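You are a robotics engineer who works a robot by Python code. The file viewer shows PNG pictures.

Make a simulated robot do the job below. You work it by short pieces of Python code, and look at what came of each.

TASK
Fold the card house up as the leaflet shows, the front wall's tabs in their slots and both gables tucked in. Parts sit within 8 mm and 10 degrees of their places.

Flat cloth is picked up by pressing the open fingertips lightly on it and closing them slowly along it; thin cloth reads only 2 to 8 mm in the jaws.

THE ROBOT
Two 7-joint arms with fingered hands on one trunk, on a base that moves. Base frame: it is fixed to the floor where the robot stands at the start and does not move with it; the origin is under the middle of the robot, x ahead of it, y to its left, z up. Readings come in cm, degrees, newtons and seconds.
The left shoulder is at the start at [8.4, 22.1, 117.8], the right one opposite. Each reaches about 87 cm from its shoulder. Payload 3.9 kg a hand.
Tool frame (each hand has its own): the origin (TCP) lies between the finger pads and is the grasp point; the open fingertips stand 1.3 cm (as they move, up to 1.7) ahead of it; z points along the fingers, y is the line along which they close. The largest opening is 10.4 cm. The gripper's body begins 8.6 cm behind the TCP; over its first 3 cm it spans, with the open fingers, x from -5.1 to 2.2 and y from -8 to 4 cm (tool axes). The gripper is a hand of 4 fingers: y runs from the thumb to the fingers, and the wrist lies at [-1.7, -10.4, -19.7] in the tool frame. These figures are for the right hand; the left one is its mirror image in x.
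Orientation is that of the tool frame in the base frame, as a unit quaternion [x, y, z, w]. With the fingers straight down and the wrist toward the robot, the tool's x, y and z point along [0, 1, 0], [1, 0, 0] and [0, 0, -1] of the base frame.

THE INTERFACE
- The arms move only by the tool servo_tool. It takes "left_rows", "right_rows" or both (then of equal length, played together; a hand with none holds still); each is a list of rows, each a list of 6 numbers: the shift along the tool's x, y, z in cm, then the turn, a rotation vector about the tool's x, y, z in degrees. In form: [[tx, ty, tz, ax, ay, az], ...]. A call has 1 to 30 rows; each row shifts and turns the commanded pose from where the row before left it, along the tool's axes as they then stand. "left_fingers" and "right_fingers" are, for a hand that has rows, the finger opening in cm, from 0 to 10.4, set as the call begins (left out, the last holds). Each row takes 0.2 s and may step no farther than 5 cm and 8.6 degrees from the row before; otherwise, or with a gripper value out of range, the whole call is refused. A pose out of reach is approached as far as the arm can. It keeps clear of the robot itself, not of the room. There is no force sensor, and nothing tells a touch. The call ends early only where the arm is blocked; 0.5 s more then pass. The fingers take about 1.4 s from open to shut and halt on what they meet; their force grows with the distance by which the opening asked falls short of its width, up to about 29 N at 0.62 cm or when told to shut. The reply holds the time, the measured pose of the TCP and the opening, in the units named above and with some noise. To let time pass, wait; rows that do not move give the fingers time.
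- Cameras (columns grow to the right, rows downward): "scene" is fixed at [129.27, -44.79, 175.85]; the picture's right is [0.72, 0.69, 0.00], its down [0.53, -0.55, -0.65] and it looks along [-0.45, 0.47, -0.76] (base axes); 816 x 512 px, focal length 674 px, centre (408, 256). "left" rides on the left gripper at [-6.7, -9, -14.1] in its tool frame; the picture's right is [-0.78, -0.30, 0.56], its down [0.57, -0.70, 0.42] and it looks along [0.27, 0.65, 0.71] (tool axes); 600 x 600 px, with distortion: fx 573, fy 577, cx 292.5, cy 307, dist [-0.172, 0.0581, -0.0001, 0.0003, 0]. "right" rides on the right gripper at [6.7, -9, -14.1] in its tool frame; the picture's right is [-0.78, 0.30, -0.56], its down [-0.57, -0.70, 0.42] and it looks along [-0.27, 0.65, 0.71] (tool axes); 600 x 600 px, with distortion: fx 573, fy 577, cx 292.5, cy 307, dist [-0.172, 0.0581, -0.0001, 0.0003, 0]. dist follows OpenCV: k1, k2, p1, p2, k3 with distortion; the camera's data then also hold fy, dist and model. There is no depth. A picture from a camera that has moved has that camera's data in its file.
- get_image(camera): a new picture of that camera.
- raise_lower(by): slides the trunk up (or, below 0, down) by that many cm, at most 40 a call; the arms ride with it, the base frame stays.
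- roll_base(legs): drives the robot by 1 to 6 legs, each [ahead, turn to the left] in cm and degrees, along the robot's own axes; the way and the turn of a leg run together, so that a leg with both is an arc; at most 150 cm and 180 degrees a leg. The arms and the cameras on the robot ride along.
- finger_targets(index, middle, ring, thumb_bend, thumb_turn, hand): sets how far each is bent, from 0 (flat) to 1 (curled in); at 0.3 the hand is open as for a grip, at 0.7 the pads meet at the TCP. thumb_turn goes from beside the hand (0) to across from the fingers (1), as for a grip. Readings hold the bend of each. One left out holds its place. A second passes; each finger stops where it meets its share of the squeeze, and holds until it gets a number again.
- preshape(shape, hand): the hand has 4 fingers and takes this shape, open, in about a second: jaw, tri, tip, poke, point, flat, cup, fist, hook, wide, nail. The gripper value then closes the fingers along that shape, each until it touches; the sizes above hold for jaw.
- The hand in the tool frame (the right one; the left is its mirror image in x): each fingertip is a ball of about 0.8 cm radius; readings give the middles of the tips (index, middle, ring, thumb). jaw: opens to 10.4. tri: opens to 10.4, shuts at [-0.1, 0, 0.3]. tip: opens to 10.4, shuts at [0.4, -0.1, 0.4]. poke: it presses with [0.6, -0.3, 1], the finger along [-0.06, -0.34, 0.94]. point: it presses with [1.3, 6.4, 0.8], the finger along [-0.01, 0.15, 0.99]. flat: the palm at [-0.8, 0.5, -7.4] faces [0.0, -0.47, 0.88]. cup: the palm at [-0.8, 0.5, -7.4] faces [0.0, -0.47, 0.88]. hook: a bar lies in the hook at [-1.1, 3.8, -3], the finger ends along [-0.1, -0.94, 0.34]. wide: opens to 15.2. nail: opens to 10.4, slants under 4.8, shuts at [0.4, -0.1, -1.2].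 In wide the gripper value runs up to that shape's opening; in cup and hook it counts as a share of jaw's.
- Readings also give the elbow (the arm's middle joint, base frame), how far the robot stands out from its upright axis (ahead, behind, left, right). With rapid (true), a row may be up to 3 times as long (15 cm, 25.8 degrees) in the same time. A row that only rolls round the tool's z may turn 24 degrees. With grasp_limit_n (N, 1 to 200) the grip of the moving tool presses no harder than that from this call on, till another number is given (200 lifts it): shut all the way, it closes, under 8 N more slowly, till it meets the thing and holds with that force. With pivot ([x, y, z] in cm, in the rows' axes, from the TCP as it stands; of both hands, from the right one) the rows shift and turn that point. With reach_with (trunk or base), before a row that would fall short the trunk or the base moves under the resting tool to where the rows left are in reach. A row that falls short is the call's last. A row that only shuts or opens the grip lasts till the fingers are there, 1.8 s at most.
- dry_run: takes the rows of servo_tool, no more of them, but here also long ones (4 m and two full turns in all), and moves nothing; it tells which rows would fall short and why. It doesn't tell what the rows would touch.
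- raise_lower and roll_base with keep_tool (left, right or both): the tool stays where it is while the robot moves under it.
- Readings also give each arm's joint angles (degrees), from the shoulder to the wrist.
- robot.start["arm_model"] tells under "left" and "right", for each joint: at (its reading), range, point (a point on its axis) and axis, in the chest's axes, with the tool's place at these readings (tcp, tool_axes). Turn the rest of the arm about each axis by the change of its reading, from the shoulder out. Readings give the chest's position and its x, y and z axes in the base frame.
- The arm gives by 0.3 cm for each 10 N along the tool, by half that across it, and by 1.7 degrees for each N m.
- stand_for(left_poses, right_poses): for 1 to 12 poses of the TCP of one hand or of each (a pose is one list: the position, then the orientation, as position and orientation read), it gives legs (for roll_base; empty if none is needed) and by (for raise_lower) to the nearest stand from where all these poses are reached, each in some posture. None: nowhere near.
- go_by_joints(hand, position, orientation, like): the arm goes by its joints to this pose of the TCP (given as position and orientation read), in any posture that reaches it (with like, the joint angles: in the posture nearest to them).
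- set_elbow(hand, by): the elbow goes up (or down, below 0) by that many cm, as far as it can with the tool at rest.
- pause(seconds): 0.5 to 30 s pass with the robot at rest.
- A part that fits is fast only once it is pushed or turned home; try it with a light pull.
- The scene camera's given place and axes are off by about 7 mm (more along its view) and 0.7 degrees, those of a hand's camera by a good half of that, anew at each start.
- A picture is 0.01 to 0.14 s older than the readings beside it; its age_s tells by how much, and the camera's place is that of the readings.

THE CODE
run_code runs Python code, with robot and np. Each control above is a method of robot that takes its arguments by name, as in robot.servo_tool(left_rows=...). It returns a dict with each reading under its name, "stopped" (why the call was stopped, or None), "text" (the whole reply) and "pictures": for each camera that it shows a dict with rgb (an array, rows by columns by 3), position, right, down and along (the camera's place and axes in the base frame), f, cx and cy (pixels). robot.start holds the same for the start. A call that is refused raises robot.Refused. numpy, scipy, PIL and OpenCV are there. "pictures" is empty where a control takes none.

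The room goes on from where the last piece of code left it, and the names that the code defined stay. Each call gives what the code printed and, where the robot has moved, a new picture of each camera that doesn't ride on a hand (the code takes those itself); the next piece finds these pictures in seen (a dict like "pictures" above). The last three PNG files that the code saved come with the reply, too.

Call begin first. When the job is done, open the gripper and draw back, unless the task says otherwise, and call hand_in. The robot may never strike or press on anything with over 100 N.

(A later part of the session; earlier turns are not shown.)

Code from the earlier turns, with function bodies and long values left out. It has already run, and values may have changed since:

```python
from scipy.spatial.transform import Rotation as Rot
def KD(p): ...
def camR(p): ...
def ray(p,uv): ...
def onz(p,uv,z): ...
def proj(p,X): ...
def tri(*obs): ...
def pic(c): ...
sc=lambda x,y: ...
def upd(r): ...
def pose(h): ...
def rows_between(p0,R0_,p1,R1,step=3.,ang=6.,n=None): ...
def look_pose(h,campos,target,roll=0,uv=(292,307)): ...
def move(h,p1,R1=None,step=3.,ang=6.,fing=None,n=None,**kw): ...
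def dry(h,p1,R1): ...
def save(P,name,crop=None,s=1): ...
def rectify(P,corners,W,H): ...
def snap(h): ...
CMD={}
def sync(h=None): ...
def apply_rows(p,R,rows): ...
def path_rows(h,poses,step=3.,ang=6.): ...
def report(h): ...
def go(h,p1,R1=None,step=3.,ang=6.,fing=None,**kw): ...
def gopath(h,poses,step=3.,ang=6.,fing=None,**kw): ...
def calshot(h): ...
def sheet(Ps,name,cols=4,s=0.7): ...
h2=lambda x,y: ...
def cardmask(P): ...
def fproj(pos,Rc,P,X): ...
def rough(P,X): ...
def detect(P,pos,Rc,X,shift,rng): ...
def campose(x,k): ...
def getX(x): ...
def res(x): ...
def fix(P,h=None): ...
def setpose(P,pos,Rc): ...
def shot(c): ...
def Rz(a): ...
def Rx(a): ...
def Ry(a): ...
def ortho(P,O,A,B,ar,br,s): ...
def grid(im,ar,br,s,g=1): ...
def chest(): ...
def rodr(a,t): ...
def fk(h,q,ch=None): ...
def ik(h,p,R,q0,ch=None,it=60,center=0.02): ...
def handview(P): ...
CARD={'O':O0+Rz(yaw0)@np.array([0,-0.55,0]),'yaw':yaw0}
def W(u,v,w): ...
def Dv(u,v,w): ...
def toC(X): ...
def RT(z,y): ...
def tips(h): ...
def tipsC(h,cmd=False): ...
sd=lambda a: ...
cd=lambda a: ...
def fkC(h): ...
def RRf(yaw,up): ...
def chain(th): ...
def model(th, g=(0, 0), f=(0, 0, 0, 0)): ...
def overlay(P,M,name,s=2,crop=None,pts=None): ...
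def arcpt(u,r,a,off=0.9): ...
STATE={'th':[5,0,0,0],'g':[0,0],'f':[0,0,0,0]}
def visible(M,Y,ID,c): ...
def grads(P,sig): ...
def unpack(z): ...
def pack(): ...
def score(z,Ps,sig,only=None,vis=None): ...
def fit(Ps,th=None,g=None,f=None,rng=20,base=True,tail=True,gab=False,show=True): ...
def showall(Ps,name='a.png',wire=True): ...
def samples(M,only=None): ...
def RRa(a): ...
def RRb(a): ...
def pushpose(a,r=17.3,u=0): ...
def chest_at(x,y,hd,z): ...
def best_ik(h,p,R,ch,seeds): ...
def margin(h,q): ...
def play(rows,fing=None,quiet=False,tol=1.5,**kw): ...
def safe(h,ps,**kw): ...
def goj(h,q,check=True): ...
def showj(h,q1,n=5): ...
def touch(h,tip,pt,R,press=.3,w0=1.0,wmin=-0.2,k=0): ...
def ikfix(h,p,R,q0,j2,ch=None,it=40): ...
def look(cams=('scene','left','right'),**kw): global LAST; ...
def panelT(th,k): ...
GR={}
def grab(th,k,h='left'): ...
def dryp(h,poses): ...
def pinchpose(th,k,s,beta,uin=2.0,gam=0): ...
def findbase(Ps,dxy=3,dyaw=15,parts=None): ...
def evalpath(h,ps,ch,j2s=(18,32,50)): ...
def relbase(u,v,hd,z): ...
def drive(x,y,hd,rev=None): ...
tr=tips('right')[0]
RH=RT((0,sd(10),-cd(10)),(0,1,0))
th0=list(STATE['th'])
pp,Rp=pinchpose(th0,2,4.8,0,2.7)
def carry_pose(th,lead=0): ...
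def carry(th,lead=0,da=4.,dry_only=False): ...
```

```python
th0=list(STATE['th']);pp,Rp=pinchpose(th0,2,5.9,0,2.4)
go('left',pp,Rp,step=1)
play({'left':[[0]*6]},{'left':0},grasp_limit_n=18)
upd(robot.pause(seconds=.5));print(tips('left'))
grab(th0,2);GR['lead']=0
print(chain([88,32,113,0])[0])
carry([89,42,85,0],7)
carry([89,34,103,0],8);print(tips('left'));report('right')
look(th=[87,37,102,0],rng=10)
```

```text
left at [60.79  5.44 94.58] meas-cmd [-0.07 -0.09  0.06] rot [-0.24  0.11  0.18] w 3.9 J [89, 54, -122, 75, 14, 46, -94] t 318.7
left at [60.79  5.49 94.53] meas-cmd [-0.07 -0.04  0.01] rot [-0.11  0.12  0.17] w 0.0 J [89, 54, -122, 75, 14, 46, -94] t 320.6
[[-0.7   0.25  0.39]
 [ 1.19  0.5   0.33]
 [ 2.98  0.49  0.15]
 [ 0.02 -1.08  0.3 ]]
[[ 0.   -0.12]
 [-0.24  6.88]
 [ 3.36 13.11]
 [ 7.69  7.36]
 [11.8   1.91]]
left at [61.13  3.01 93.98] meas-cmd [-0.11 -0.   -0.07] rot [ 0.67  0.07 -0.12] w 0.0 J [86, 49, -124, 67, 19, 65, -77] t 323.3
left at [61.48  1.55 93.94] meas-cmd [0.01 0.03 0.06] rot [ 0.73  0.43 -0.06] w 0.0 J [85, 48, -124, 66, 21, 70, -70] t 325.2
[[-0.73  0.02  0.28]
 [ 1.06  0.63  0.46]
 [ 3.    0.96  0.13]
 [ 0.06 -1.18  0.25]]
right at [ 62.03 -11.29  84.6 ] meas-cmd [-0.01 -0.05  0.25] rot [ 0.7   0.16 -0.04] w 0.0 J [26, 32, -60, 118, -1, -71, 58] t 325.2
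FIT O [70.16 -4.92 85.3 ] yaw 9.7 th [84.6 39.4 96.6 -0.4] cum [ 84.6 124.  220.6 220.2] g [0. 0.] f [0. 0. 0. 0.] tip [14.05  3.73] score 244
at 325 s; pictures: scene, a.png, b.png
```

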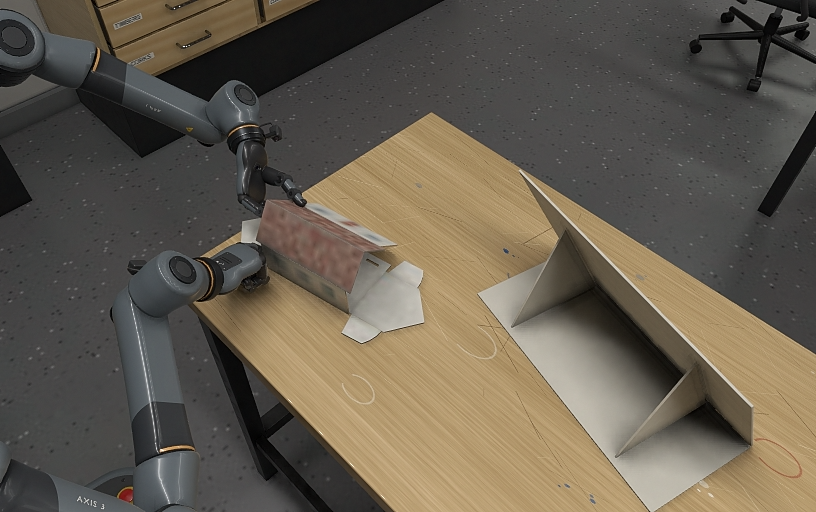

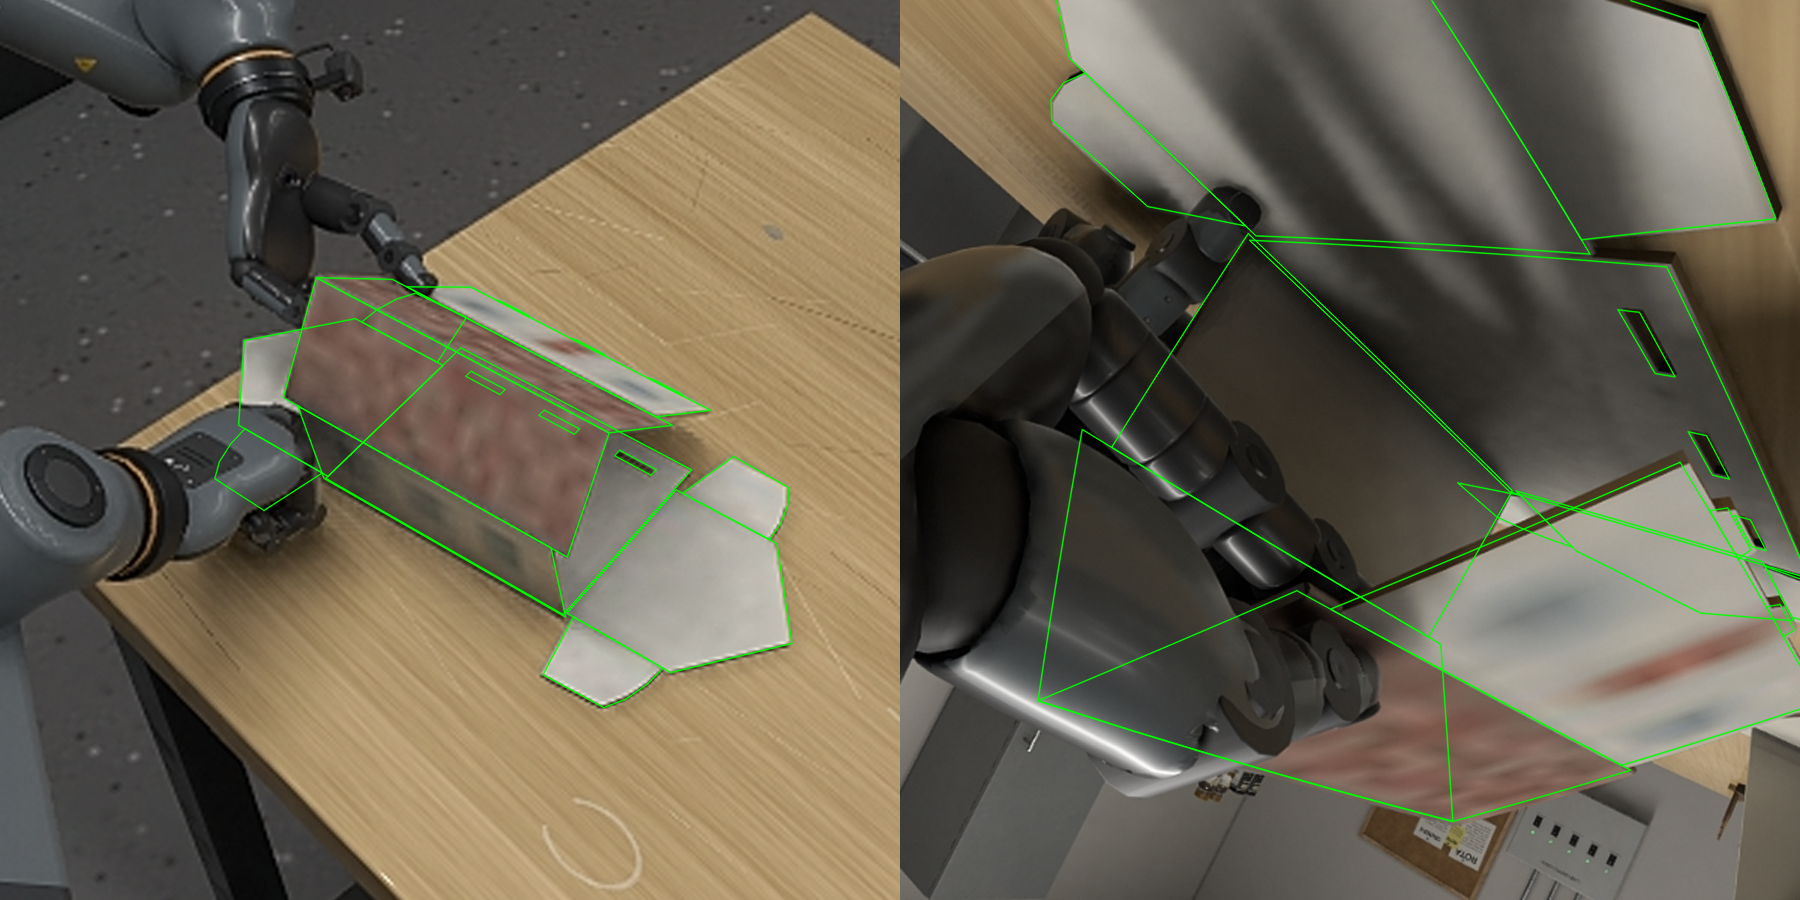

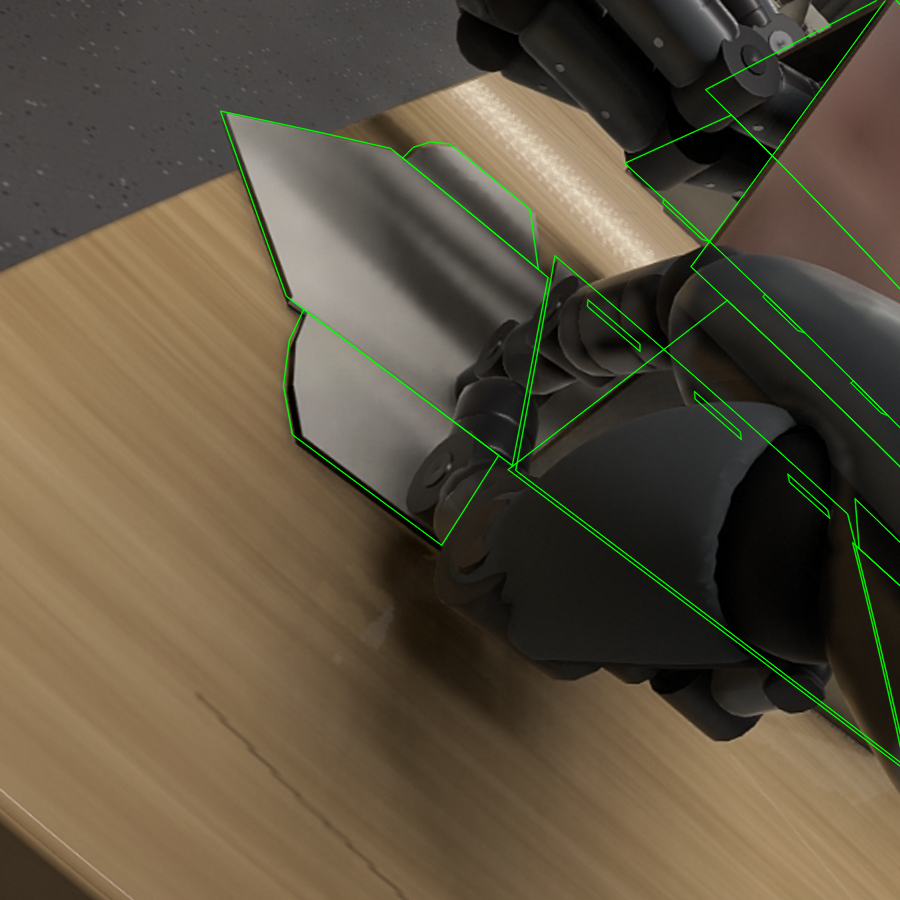

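```python
carry([89.5,31,119,0],9);print(tips('left'));report('right')
look(th=[85,37,112,0],rng=8)
```

```text
left at [61.56  0.31 93.26] meas-cmd [-0.11  0.12  0.03] rot [0.57 0.16 0.32] w 0.0 J [82, 45, -124, 62, 25, 79, -61] t 326.3
[[-0.73  0.02  0.28]
 [ 1.06  0.63  0.46]
 [ 2.99  0.94  0.05]
 [ 0.12 -1.1   0.31]]
right at [ 62.   -11.23  84.78] meas-cmd [-0.04  0.01  0.43] rot [ 0.8   0.29 -0.03] w 0.0 J [26, 32, -60, 118, -1, -71, 58] t 326.3
FIT O [70.09 -5.06 85.3 ] yaw 8.8 th [ 84.1  37.8 110.5   3.9] cum [ 84.1 121.8 232.3 236.2] g [0. 0.] f [0. 0. 0. 0.] tip [11.27  1.58] score 234
at 326 s; pictures: scene, a.png, b.png
```

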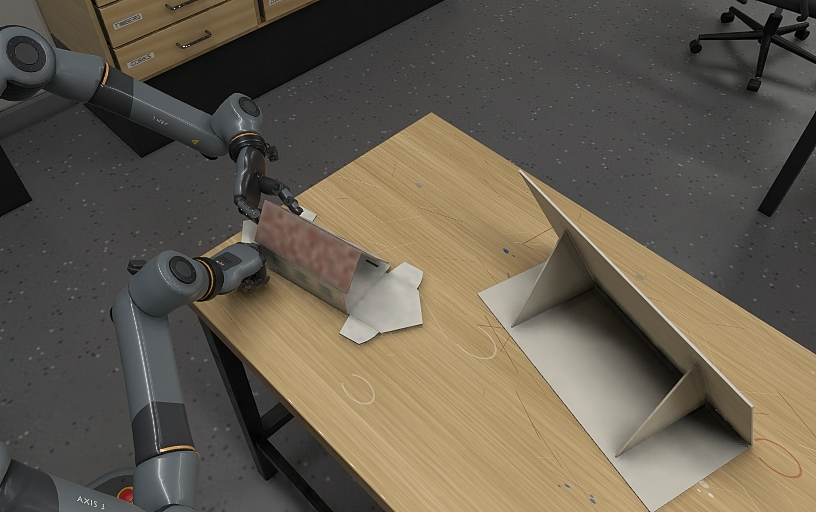

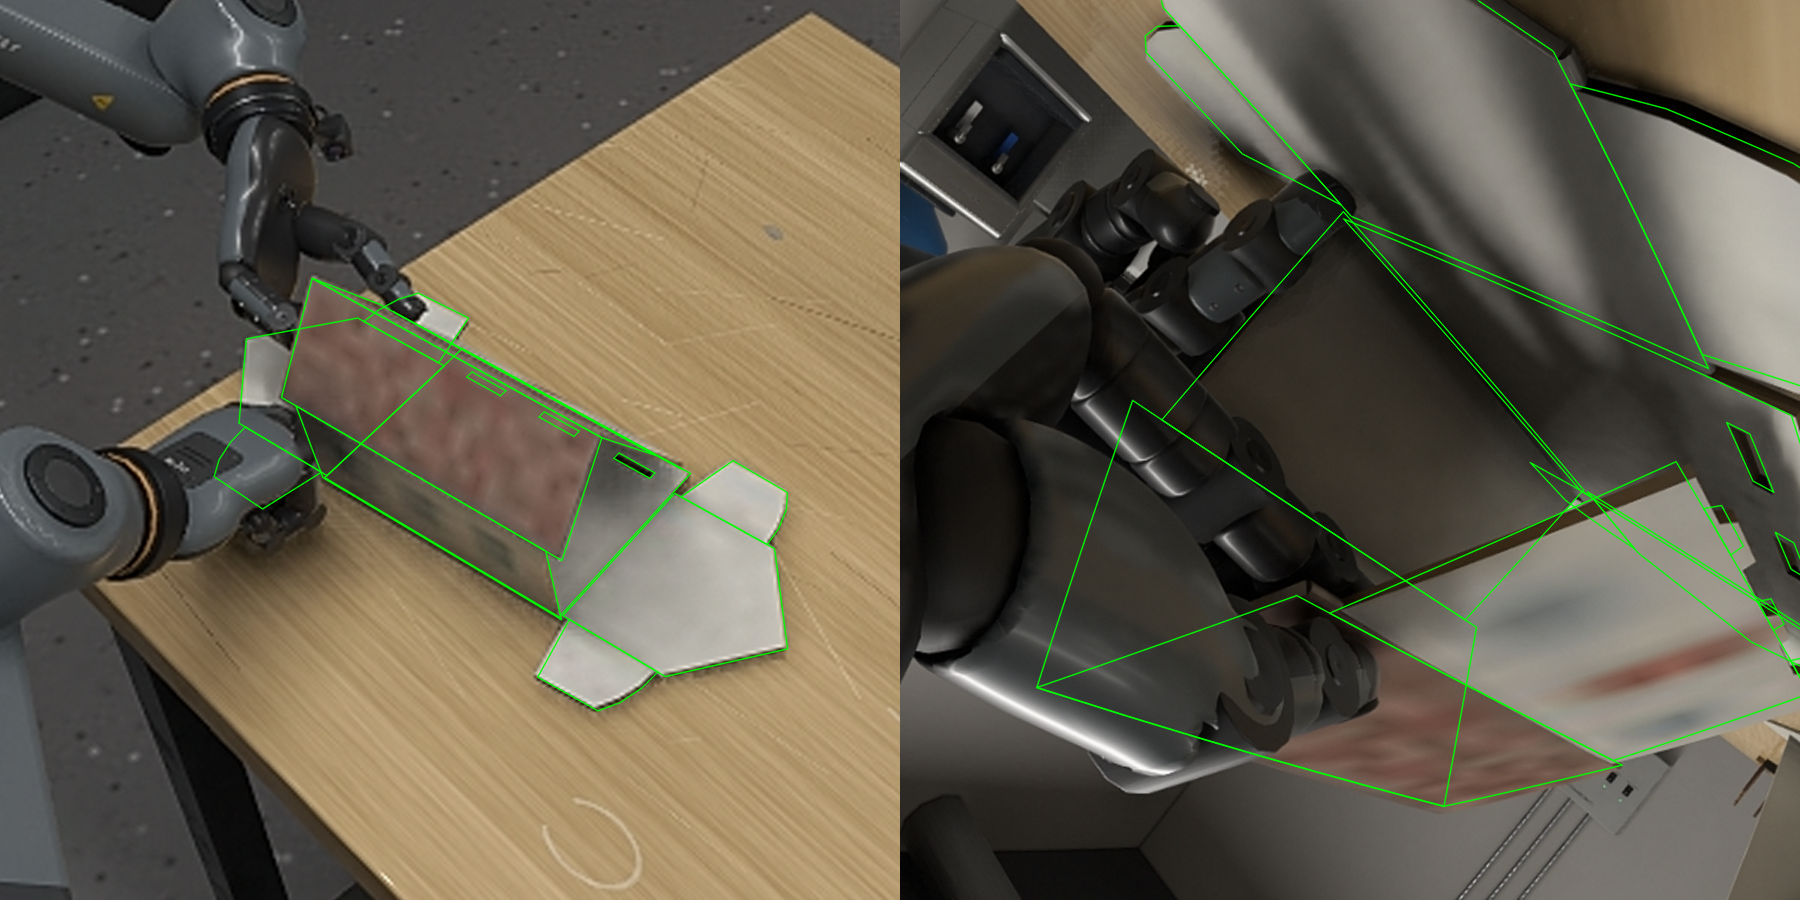

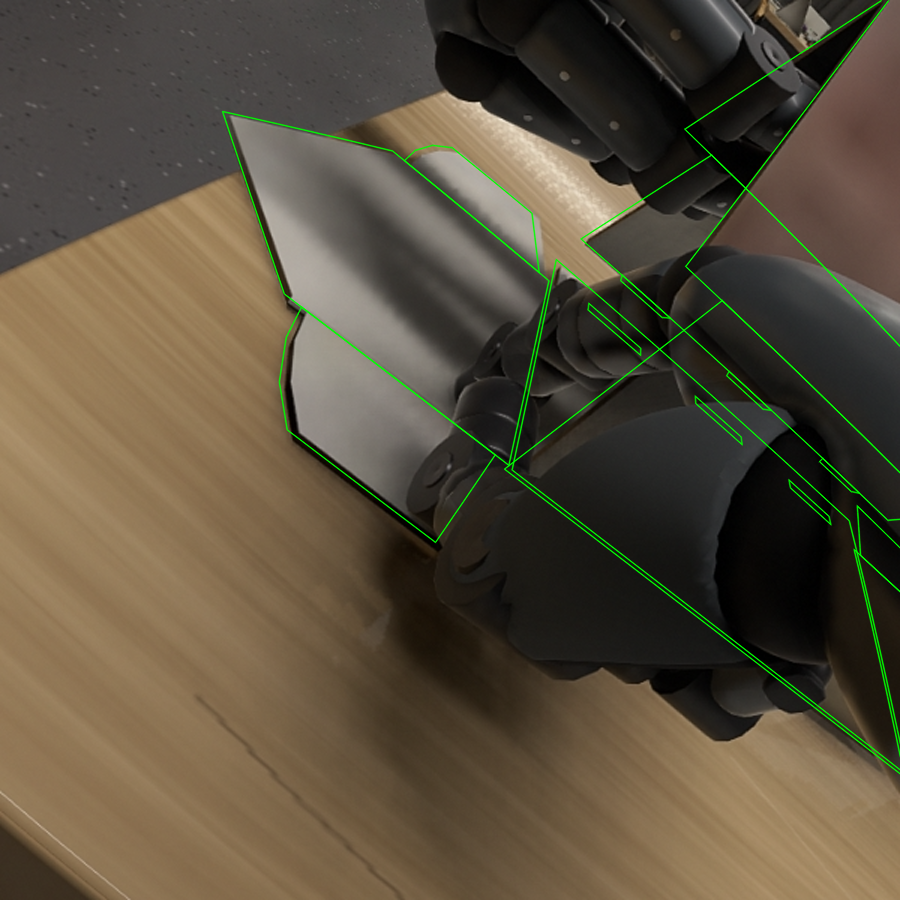

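```python
carry([91,50,82,0],0)
play({'left':[[0]*6]},{'left':3.5})
look(th=[90,51,81,0],rng=10)
```

```text
left at [61.24  3.72 92.84] meas-cmd [ 0.11 -0.02  0.15] rot [0.25 0.31 0.27] w 0.0 J [83, 47, -121, 63, 16, 66, -76] t 328.5
left at [61.14  3.75 92.6 ] meas-cmd [ 0.01  0.01 -0.09] rot [ 0.17 -0.03  0.03] w 3.66 J [83, 47, -121, 62, 17, 66, -76] t 331.1
FIT O [70.1 -5.1 85.3] yaw 8.1 th [88.7 53.3 75.5 -2.7] cum [ 88.7 142.  217.5 214.9] g [0. 0.] f [0. 0. 0. 0.] tip [16.83  3.01] score 258
at 331 s; pictures: scene, a.png, b.png
```

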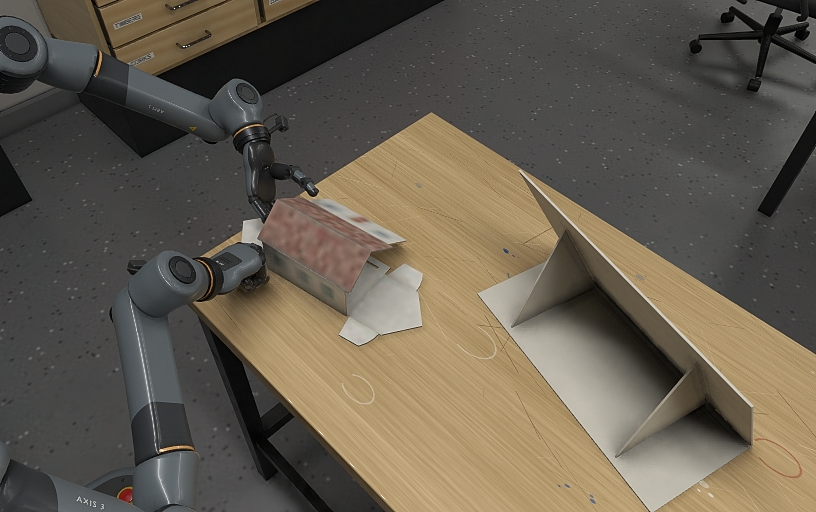

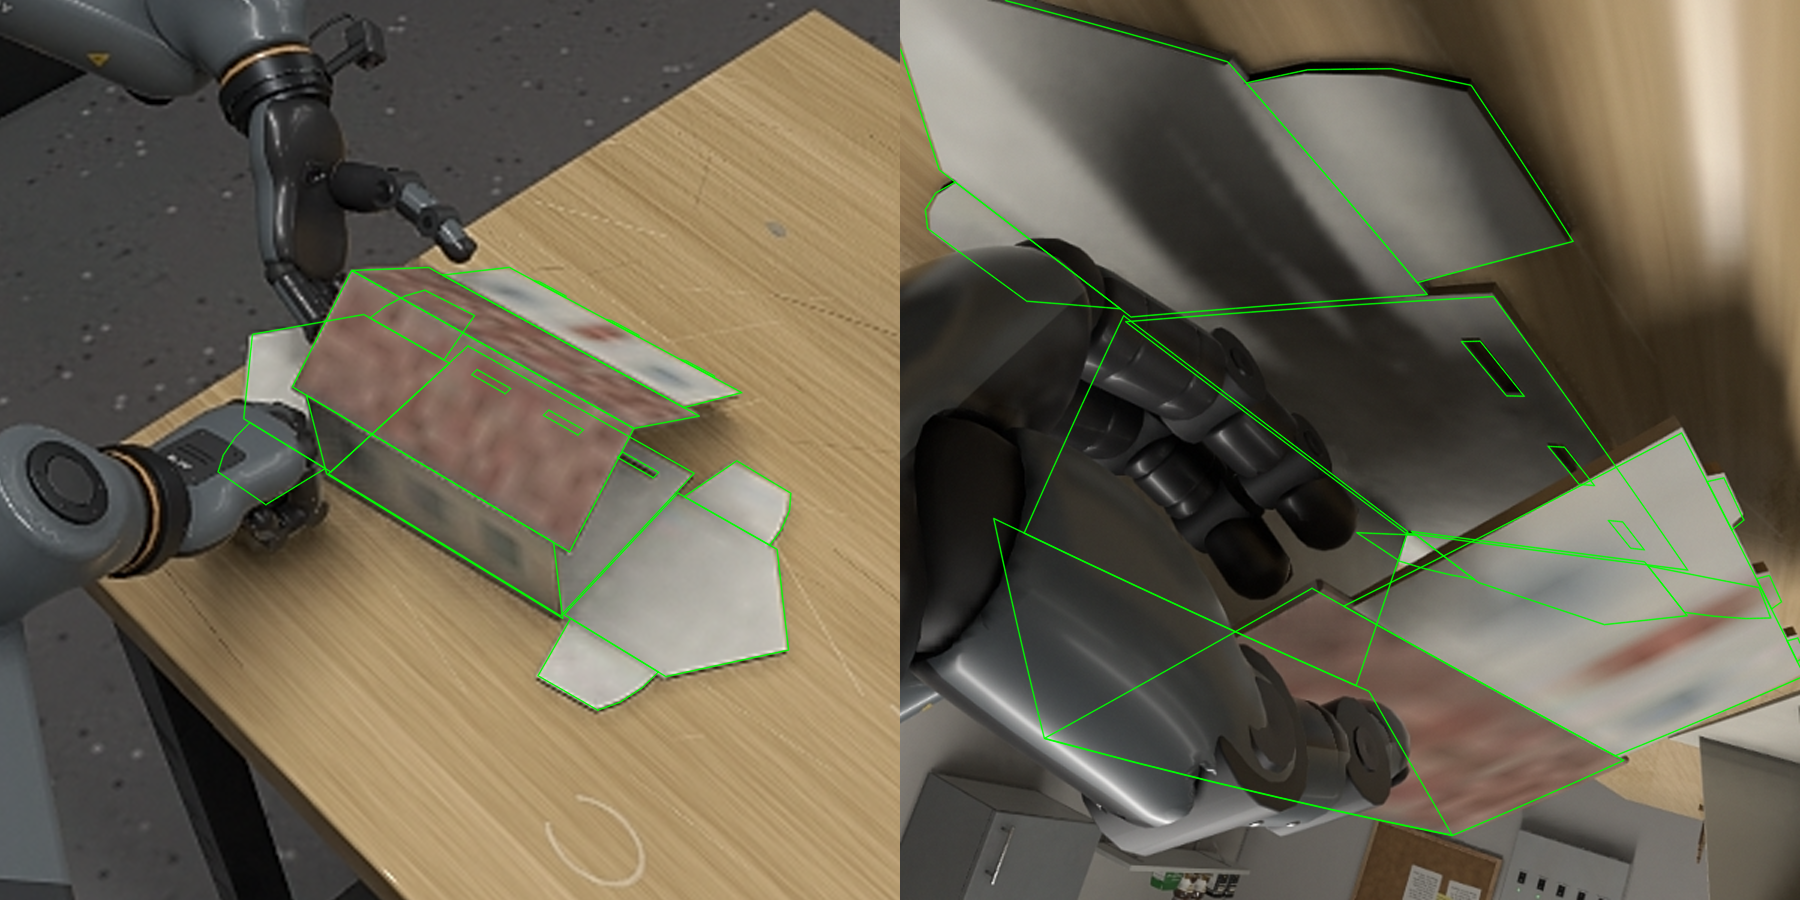

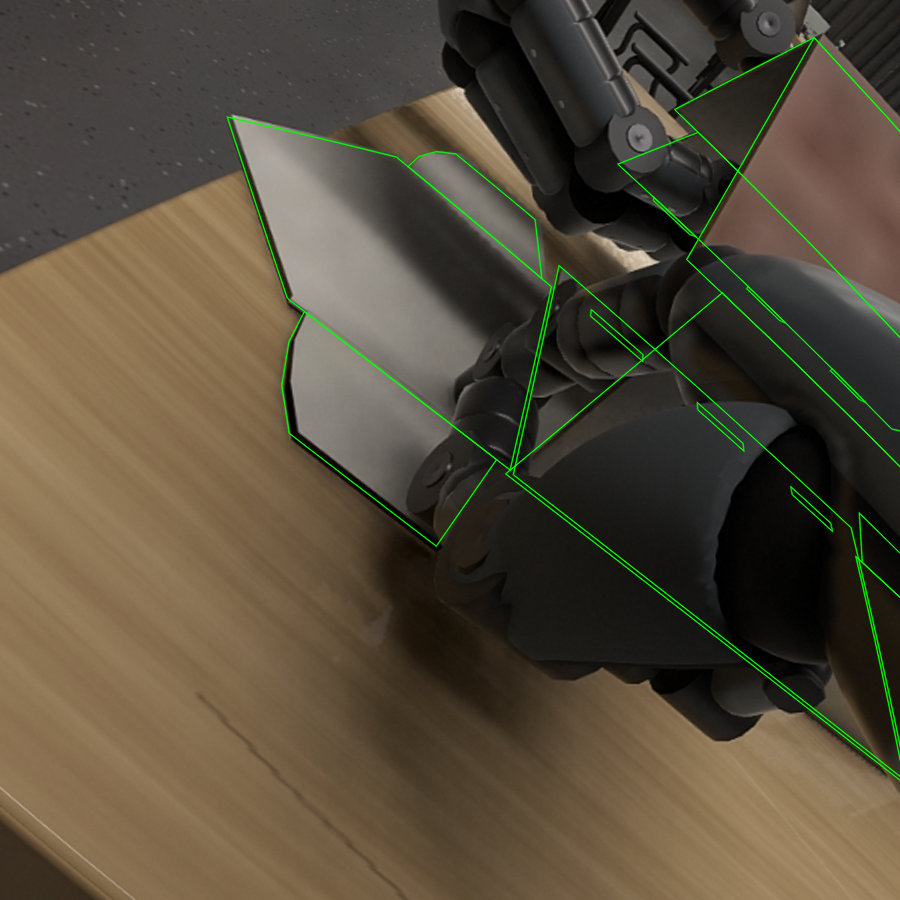

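```python
th0=list(STATE['th']);th0[2]-=1;pp,Rp=pinchpose(th0,2,5.9,0,2.4)
go('left',pp,Rp,step=1)
play({'left':[[0]*6]},{'left':0},grasp_limit_n=18)
upd(robot.pause(seconds=.5));print(tips('left'))
grab(th0,2);GR['lead']=0
carry([89,34,103,0],8)
carry([89.5,28,123,0],9);print(tips('left'));report('right')
look(th=[84,34,117,0],rng=8)
```

```text
left at [61.08  3.94 93.26] meas-cmd [-0.05 -0.04  0.16] rot [-0.02 -0.17 -0.19] w 3.66 J [86, 49, -123, 66, 16, 62, -81] t 332.0
left at [61.12  3.9  93.22] meas-cmd [-0.01 -0.08  0.12] rot [ 0.05 -0.13 -0.26] w 0.11 J [86, 49, -123, 66, 16, 62, -81] t 334.1
[[-0.63  0.52  0.29]
 [ 1.1   0.54  0.43]
 [ 3.01  0.5  -0.05]
 [ 0.03 -0.94  0.17]]
left at [61.32  1.71 93.75] meas-cmd [-0.15  0.17 -0.13] rot [ 0.44 -0.09  0.14] w 0.0 J [84, 48, -123, 65, 20, 72, -69] t 336.4
left at [61.69 -0.09 93.32] meas-cmd [-0.03  0.11 -0.04] rot [ 0.63  0.35 -0.21] w 0.0 J [83, 45, -125, 62, 26, 80, -60] t 337.7
[[-0.71  0.37  0.38]
 [ 1.11  0.67  0.41]
 [ 2.96  0.75  0.11]
 [ 0.11 -0.96  0.3 ]]
right at [ 62.04 -11.24  84.79] meas-cmd [-0.    0.    0.44] rot [ 1.14  0.31 -0.03] w 0.0 J [26, 32, -59, 119, 0, -72, 58] t 337.7
FIT O [70.12 -4.66 85.3 ] yaw 10.1 th [ 74.   31.3 112.1   8.5] cum [ 74.  105.3 217.4 225.9] g [0. 0.] f [0. 0. 0. 0.] tip [10.44  4.28] score 154
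at 338 s; pictures: scene, a.png, b.png
```

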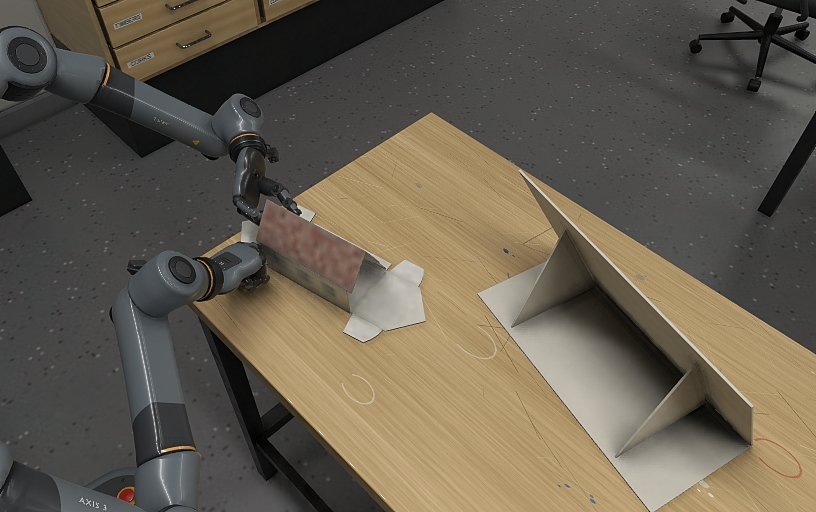

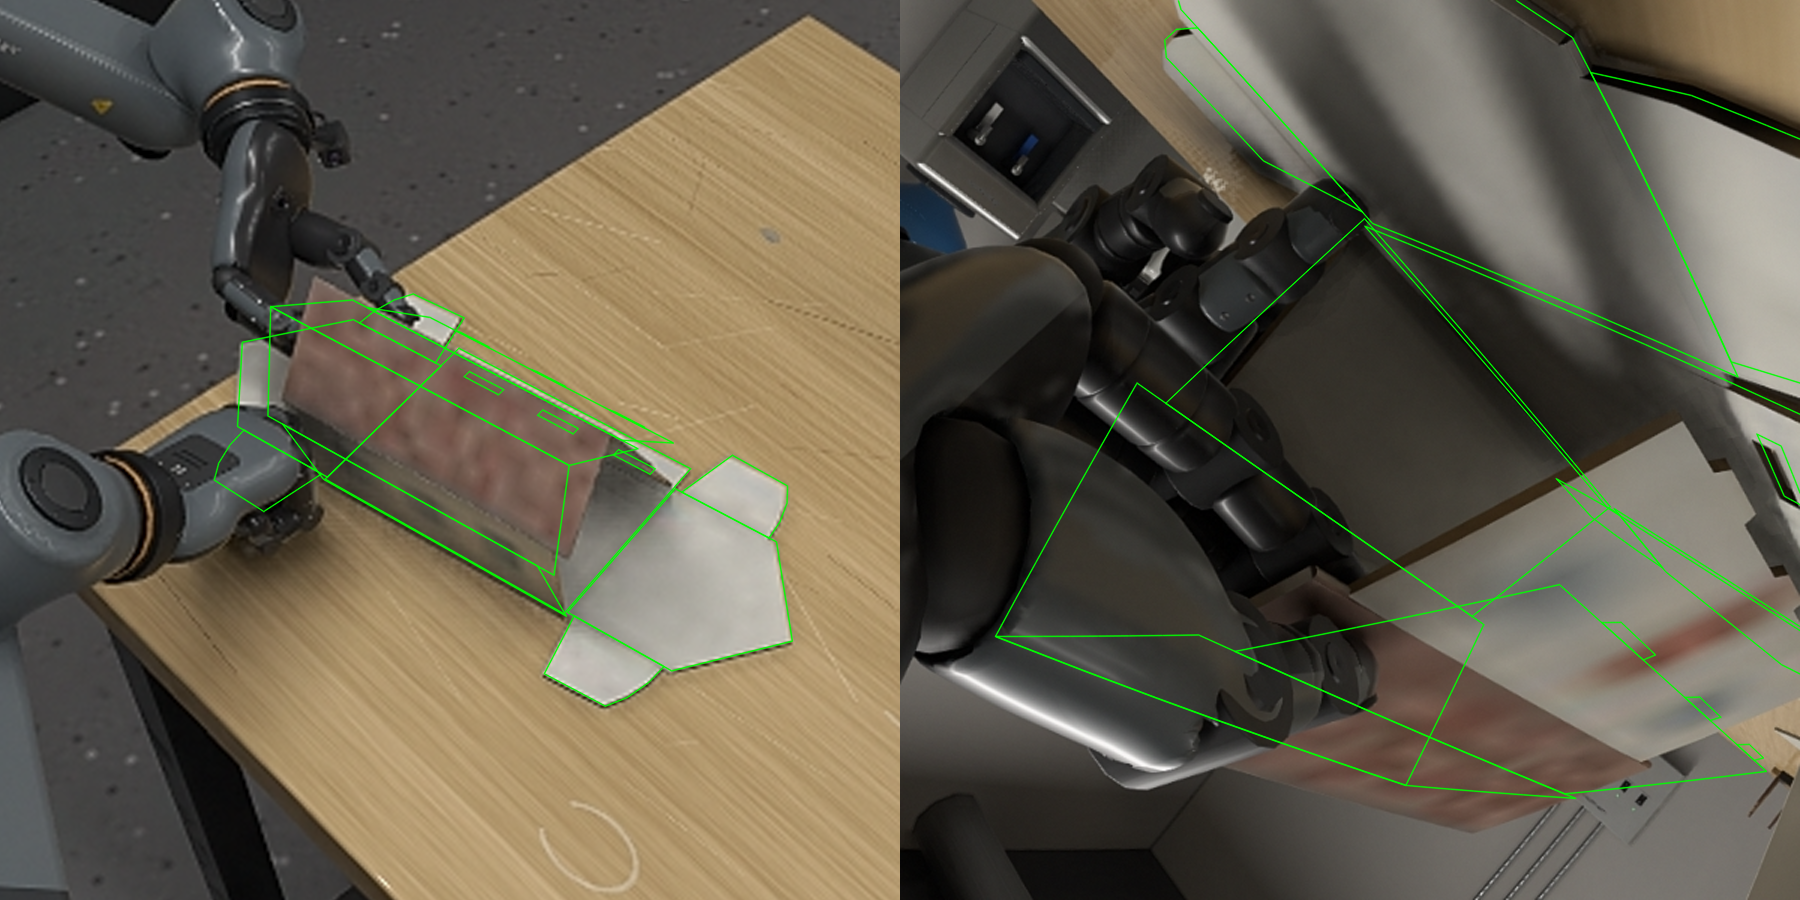

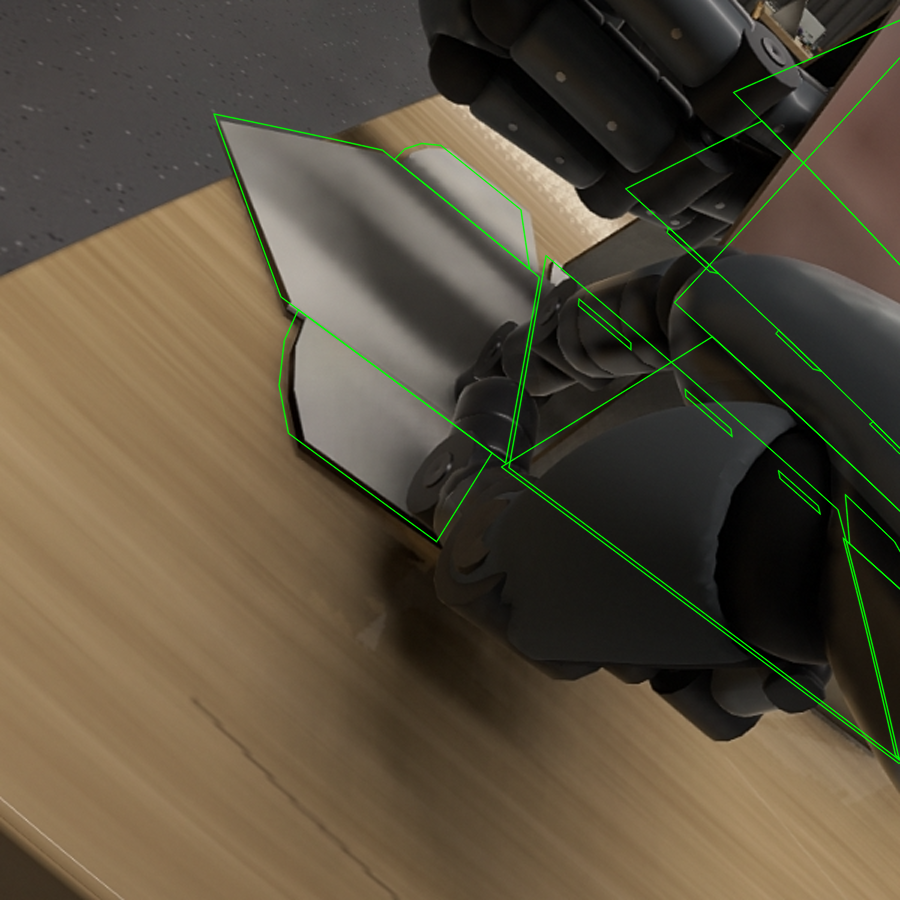

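```python
carry([90,50,84,0],0)
play({'left':[[0]*6]},{'left':3.5})
CARD['O'][:2]=[70.1,-5.0];CARD['yaw']=9
look(th=[89,52,81,0],rng=6)
```

```text
left at [61.14  3.48 92.7 ] meas-cmd [-0.06 -0.01 -0.01] rot [-0.12  0.22  0.28] w 0.0 J [84, 47, -123, 62, 18, 68, -75] t 339.9
left at [61.19  3.51 92.72] meas-cmd [-0.01  0.02  0.01] rot [ 0.12 -0.21  0.1 ] w 3.46 J [84, 47, -122, 62, 18, 67, -76] t 341.6
FIT O [70.21 -4.82 85.3 ] yaw 9.3 th [91.6 51.5 81.9 -0.5] cum [ 91.6 143.1 225.  224.5] g [0. 0.] f [0. 0. 0. 0.] tip [15.91  1.32] score 252
at 342 s; pictures: scene, a.png, b.png
```

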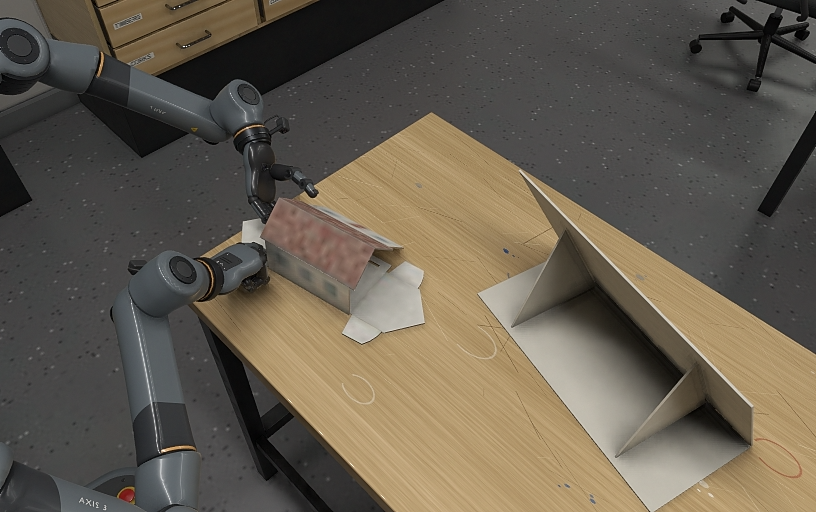

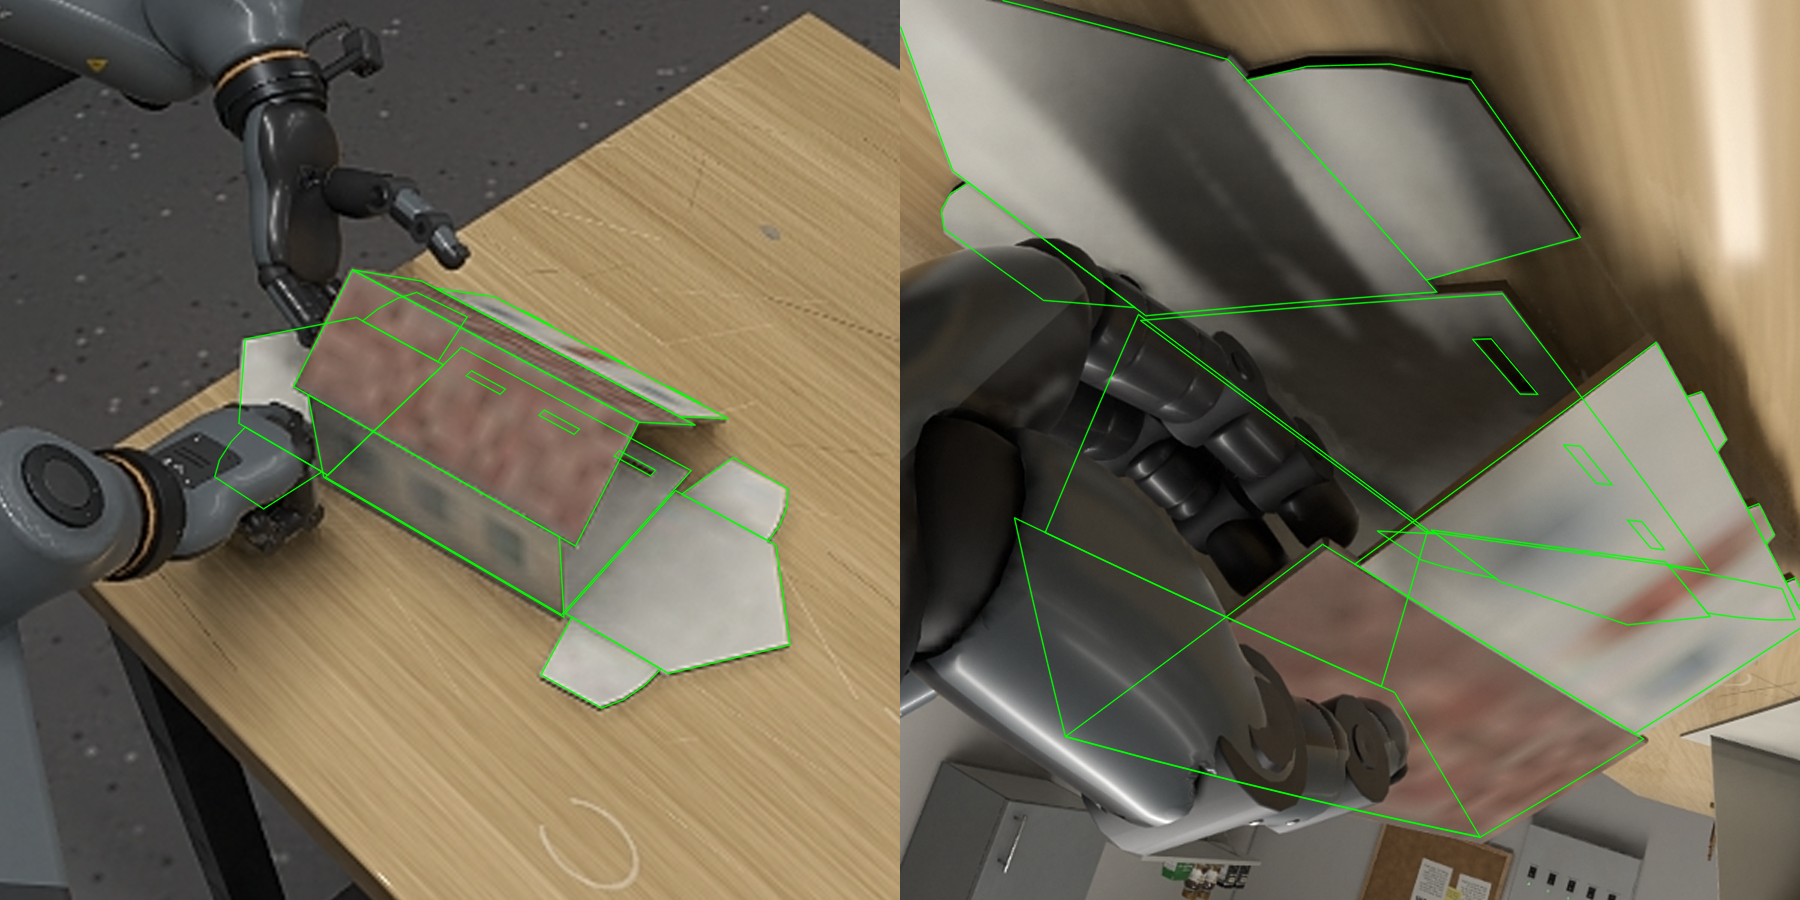

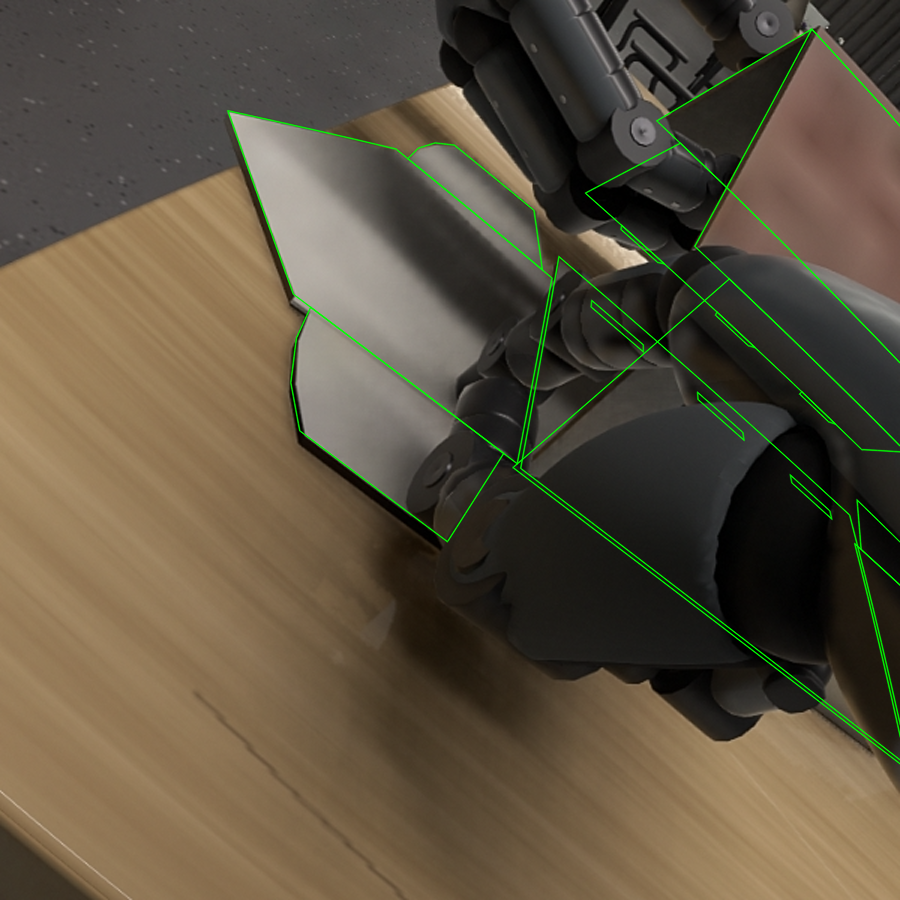

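```python
p,R=CMD['left'];safe('left',[(p-R[:,2]*7,R)],step=1.5)
th0=list(STATE['th'])
def fwpath(beta,gam):
    ps=[pinchpose(t,3,4.3,beta,2.2,gam) for t in (th0,[85,43,86,25],[83,41,88,60],[83,41,88,94])]
    return [(ps[0][0]-ps[0][1][:,2]*6,ps[0][1])]+ps
print(Rx(12)@[0,0,1])
for b in [(-26,-51,69,117),(-38,-45,55,117),(-38,-45,55,127),(-45,-35,42,117),(-45,-35,42,127),(-48,-25,30,122),(-52,-12,15,122)]:
    ch=relbase(*b);print(b,ch[0],evalpath('left',fwpath(20,-10),ch,(18,32,50,65)),'| right',evalpath('right',[(W(-10.3,1.2,.4)-RH@tr,RH)],ch)[:2])
```

```text
left at [54.21  2.31 92.8 ] meas-cmd [-0.06 -0.2   0.09] rot [ 0.27 -0.2   0.1 ] w 3.46 J [83, 56, -124, 67, 15, 71, -79] t 343.3
[ 0.   -0.21  0.98]
(-26, -51, 69, 117) [ 52.78 -59.34 117.  ] (-99,) | right (24, [10, 18, -47, 120, -6, -73, 35])
(-38, -45, 55, 117) [ 39.97 -55.36 117.  ] (18, [30, 32, -10, 75, -100, 86, -7], [60, 32, -98, 39, 25, 97, 0]) | right (22, [7, 18, -38, 122, 9, -69, 14])
(-38, -45, 55, 127) [ 39.97 -55.36 127.  ] (-99,) | right (35, [2, 18, -41, 109, 6, -52, 13])
(-45, -35, 42, 117) [ 31.45 -46.62 117.  ] (44, [17, 50, -18, 98, -91, 66, 12], [41, 50, -72, 74, 10, 71, -3]) | right (17, [3, 18, -33, 127, 23, -71, -4])
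(-45, -35, 42, 127) [ 31.45 -46.62 127.  ] (31, [9, 32, -10, 88, -105, 70, -2], [36, 32, -68, 45, 0, 84, -5]) | right (30, [-2, 18, -36, 114, 21, -55, -10])
(-48, -25, 30, 122) [ 26.87 -37.23 122.  ] (31, [-2, 50, -13, 113, -103, 55, 23], [18, 50, -56, 86, 1, 59, -10]) | right (32, [-2, 18, -16, 110, -132, 67, 137])
(-52, -12, 15, 122) [ 20.83 -25.05 122.  ] (15, [-12, 50, -12, 129, -125, 51, 51], [2, 50, -49, 103, 7, 41, -25]) | right (40, [18, 50, -40, 104, -97, 48, 132])
at 343 s; pictures: scene
```

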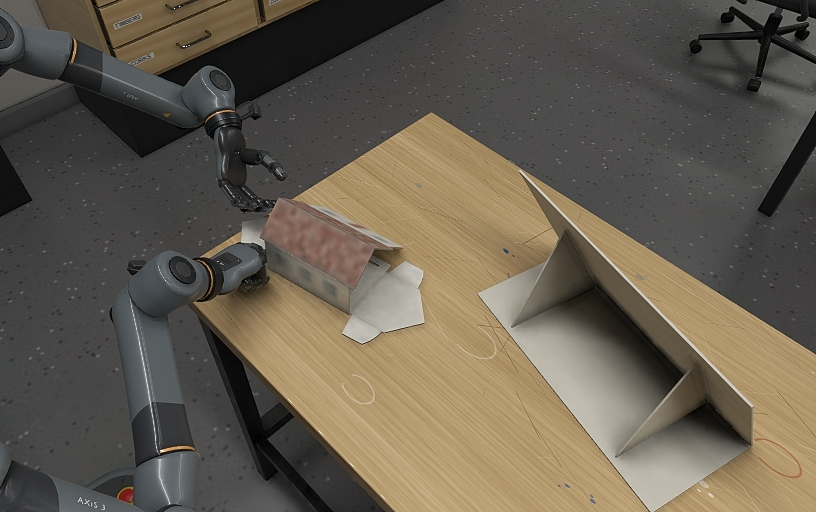

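```python
go('right',CMD['right'][0]+[0,0,1.2],step=.3,quiet=True)
p,R=CMD['right'];safe('right',[(p+Dv(0,-3,2),R),(p+Dv(12,-8,12),R)])
p,R=CMD['left'];safe('left',[(p+Dv(-3,0,6),R)])
r=upd(robot.raise_lower(by=15));sync();print(r['stopped'],tipsC('left')[:,2],tipsC('right')[:,2],r['left_elbow'],r['right_elbow'])
b=W(-47,-36,0);drive(b[0],b[1],42+CARD['yaw'],rev=False)
report('left');report('right')
c0=chest();ch=(np.r_[c0[0][:2],120.],c0[1])
print(evalpath('left',fwpath(20,-10),ch,(18,32,50,65)))
```

```text
right at [ 75.12 -17.19  97.48] meas-cmd [-0.06  0.01 -0.07] rot [0.11 0.2  0.31] w 0.0 J [7, 22, -23, 144, 12, -94, 21] t 346.9
left at [51.09  1.99 98.64] meas-cmd [-0.22 -0.03 -0.07] rot [ 0.16 -0.16  0.2 ] w 3.46 J [88, 65, -122, 73, 10, 74, -74] t 347.8
None [25.76 27.06 28.63 30.02] [28.07 32.3  32.85 30.05] [20.17, -24.17, 137.68] [88.97, -53.13, 105.24]
[[0, 72.1513542743919], [29.08473967919236, 0], [0, -101.16457562066023]]
None [29.54, -46.91, 49.8] [29.76, -47.19, 131.98]
left at [ 58.07   9.77 113.7 ] meas-cmd [0. 0. 0.] rot [0. 0. 0.] w 3.46 J [88, 64, -122, 72, 10, 74, -74] t 359.5
right at [ 69.02 -18.96 112.37] meas-cmd [0. 0. 0.] rot [0. 0. 0.] w 0.0 J [8, 21, -23, 144, 11, -94, 21] t 359.5
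(37, [13, 32, -5, 94, -107, 77, 6], [29, 32, -42, 57, -22, 78, 11])
at 360 s; pictures: scene
```

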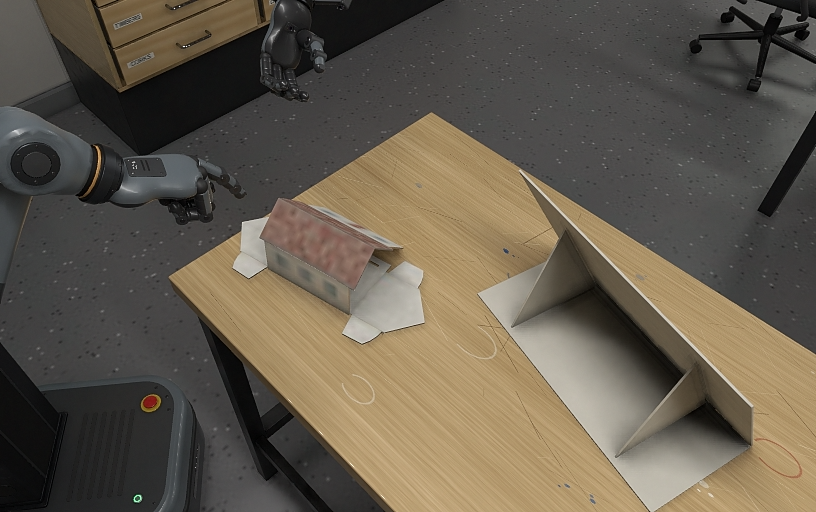

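```python
r=upd(robot.raise_lower(by=-9));sync();print(r['stopped'],r['chest position'])
r=upd(robot.set_elbow(hand='right',by=8));sync('right');print(r['stopped'],r['right_elbow']);report('right')
RH=RT((0,sd(10),-cd(10)),(0,1,0))
safe('right',[(W(-8,-4,12)-RH@tr,RH),(W(-10.3,-2,5)-RH@tr,RH)])
ps=fwpath(20,-10);pre,Rp=ps[0]
safe('left',[(pre+Dv(-2,2,9),Rp)])
look()
print(dryp('left',ps))
```

```text
None [29.68, -47.09, 123.18]
None [62.62, -56.96, 96.51]
right at [ 68.94 -19.06 103.41] meas-cmd [0. 0. 0.] rot [0. 0. 0.] w 0.0 J [7, 21, -24, 144, 11, -94, 21] t 361.6
right at [ 62.71 -14.45  89.31] meas-cmd [ 0.05 -0.1   0.06] rot [-0.21 -0.02 -0.07] w 0.0 J [0, 22, -31, 128, 27, -68, -7] t 363.8
left at [53.64  7.8  99.63] meas-cmd [ 0.   -0.24 -0.03] rot [-0.32 -0.24 -0.01] w 3.46 J [98, 83, -129, 109, -6, 26, -35] t 365.8
FIT O [70.25 -4.94 85.3 ] yaw 9.8 th [91.6 53.2 80.  -0.4] cum [ 91.6 144.8 224.8 224.4] g [0. 0.] f [0. 0. 0. 0.] tip [16.06  1.18] score 323
every row is in reach
left fingertips at the last pose, as now bent (base frame): [[62.5, -1.8, 91.5], [63.0, -0.6, 93.1], [63.3, 0.7, 94.7], [62.9, 2.7, 89.0]]
at 366 s; pictures: scene, a.png, b.png
```

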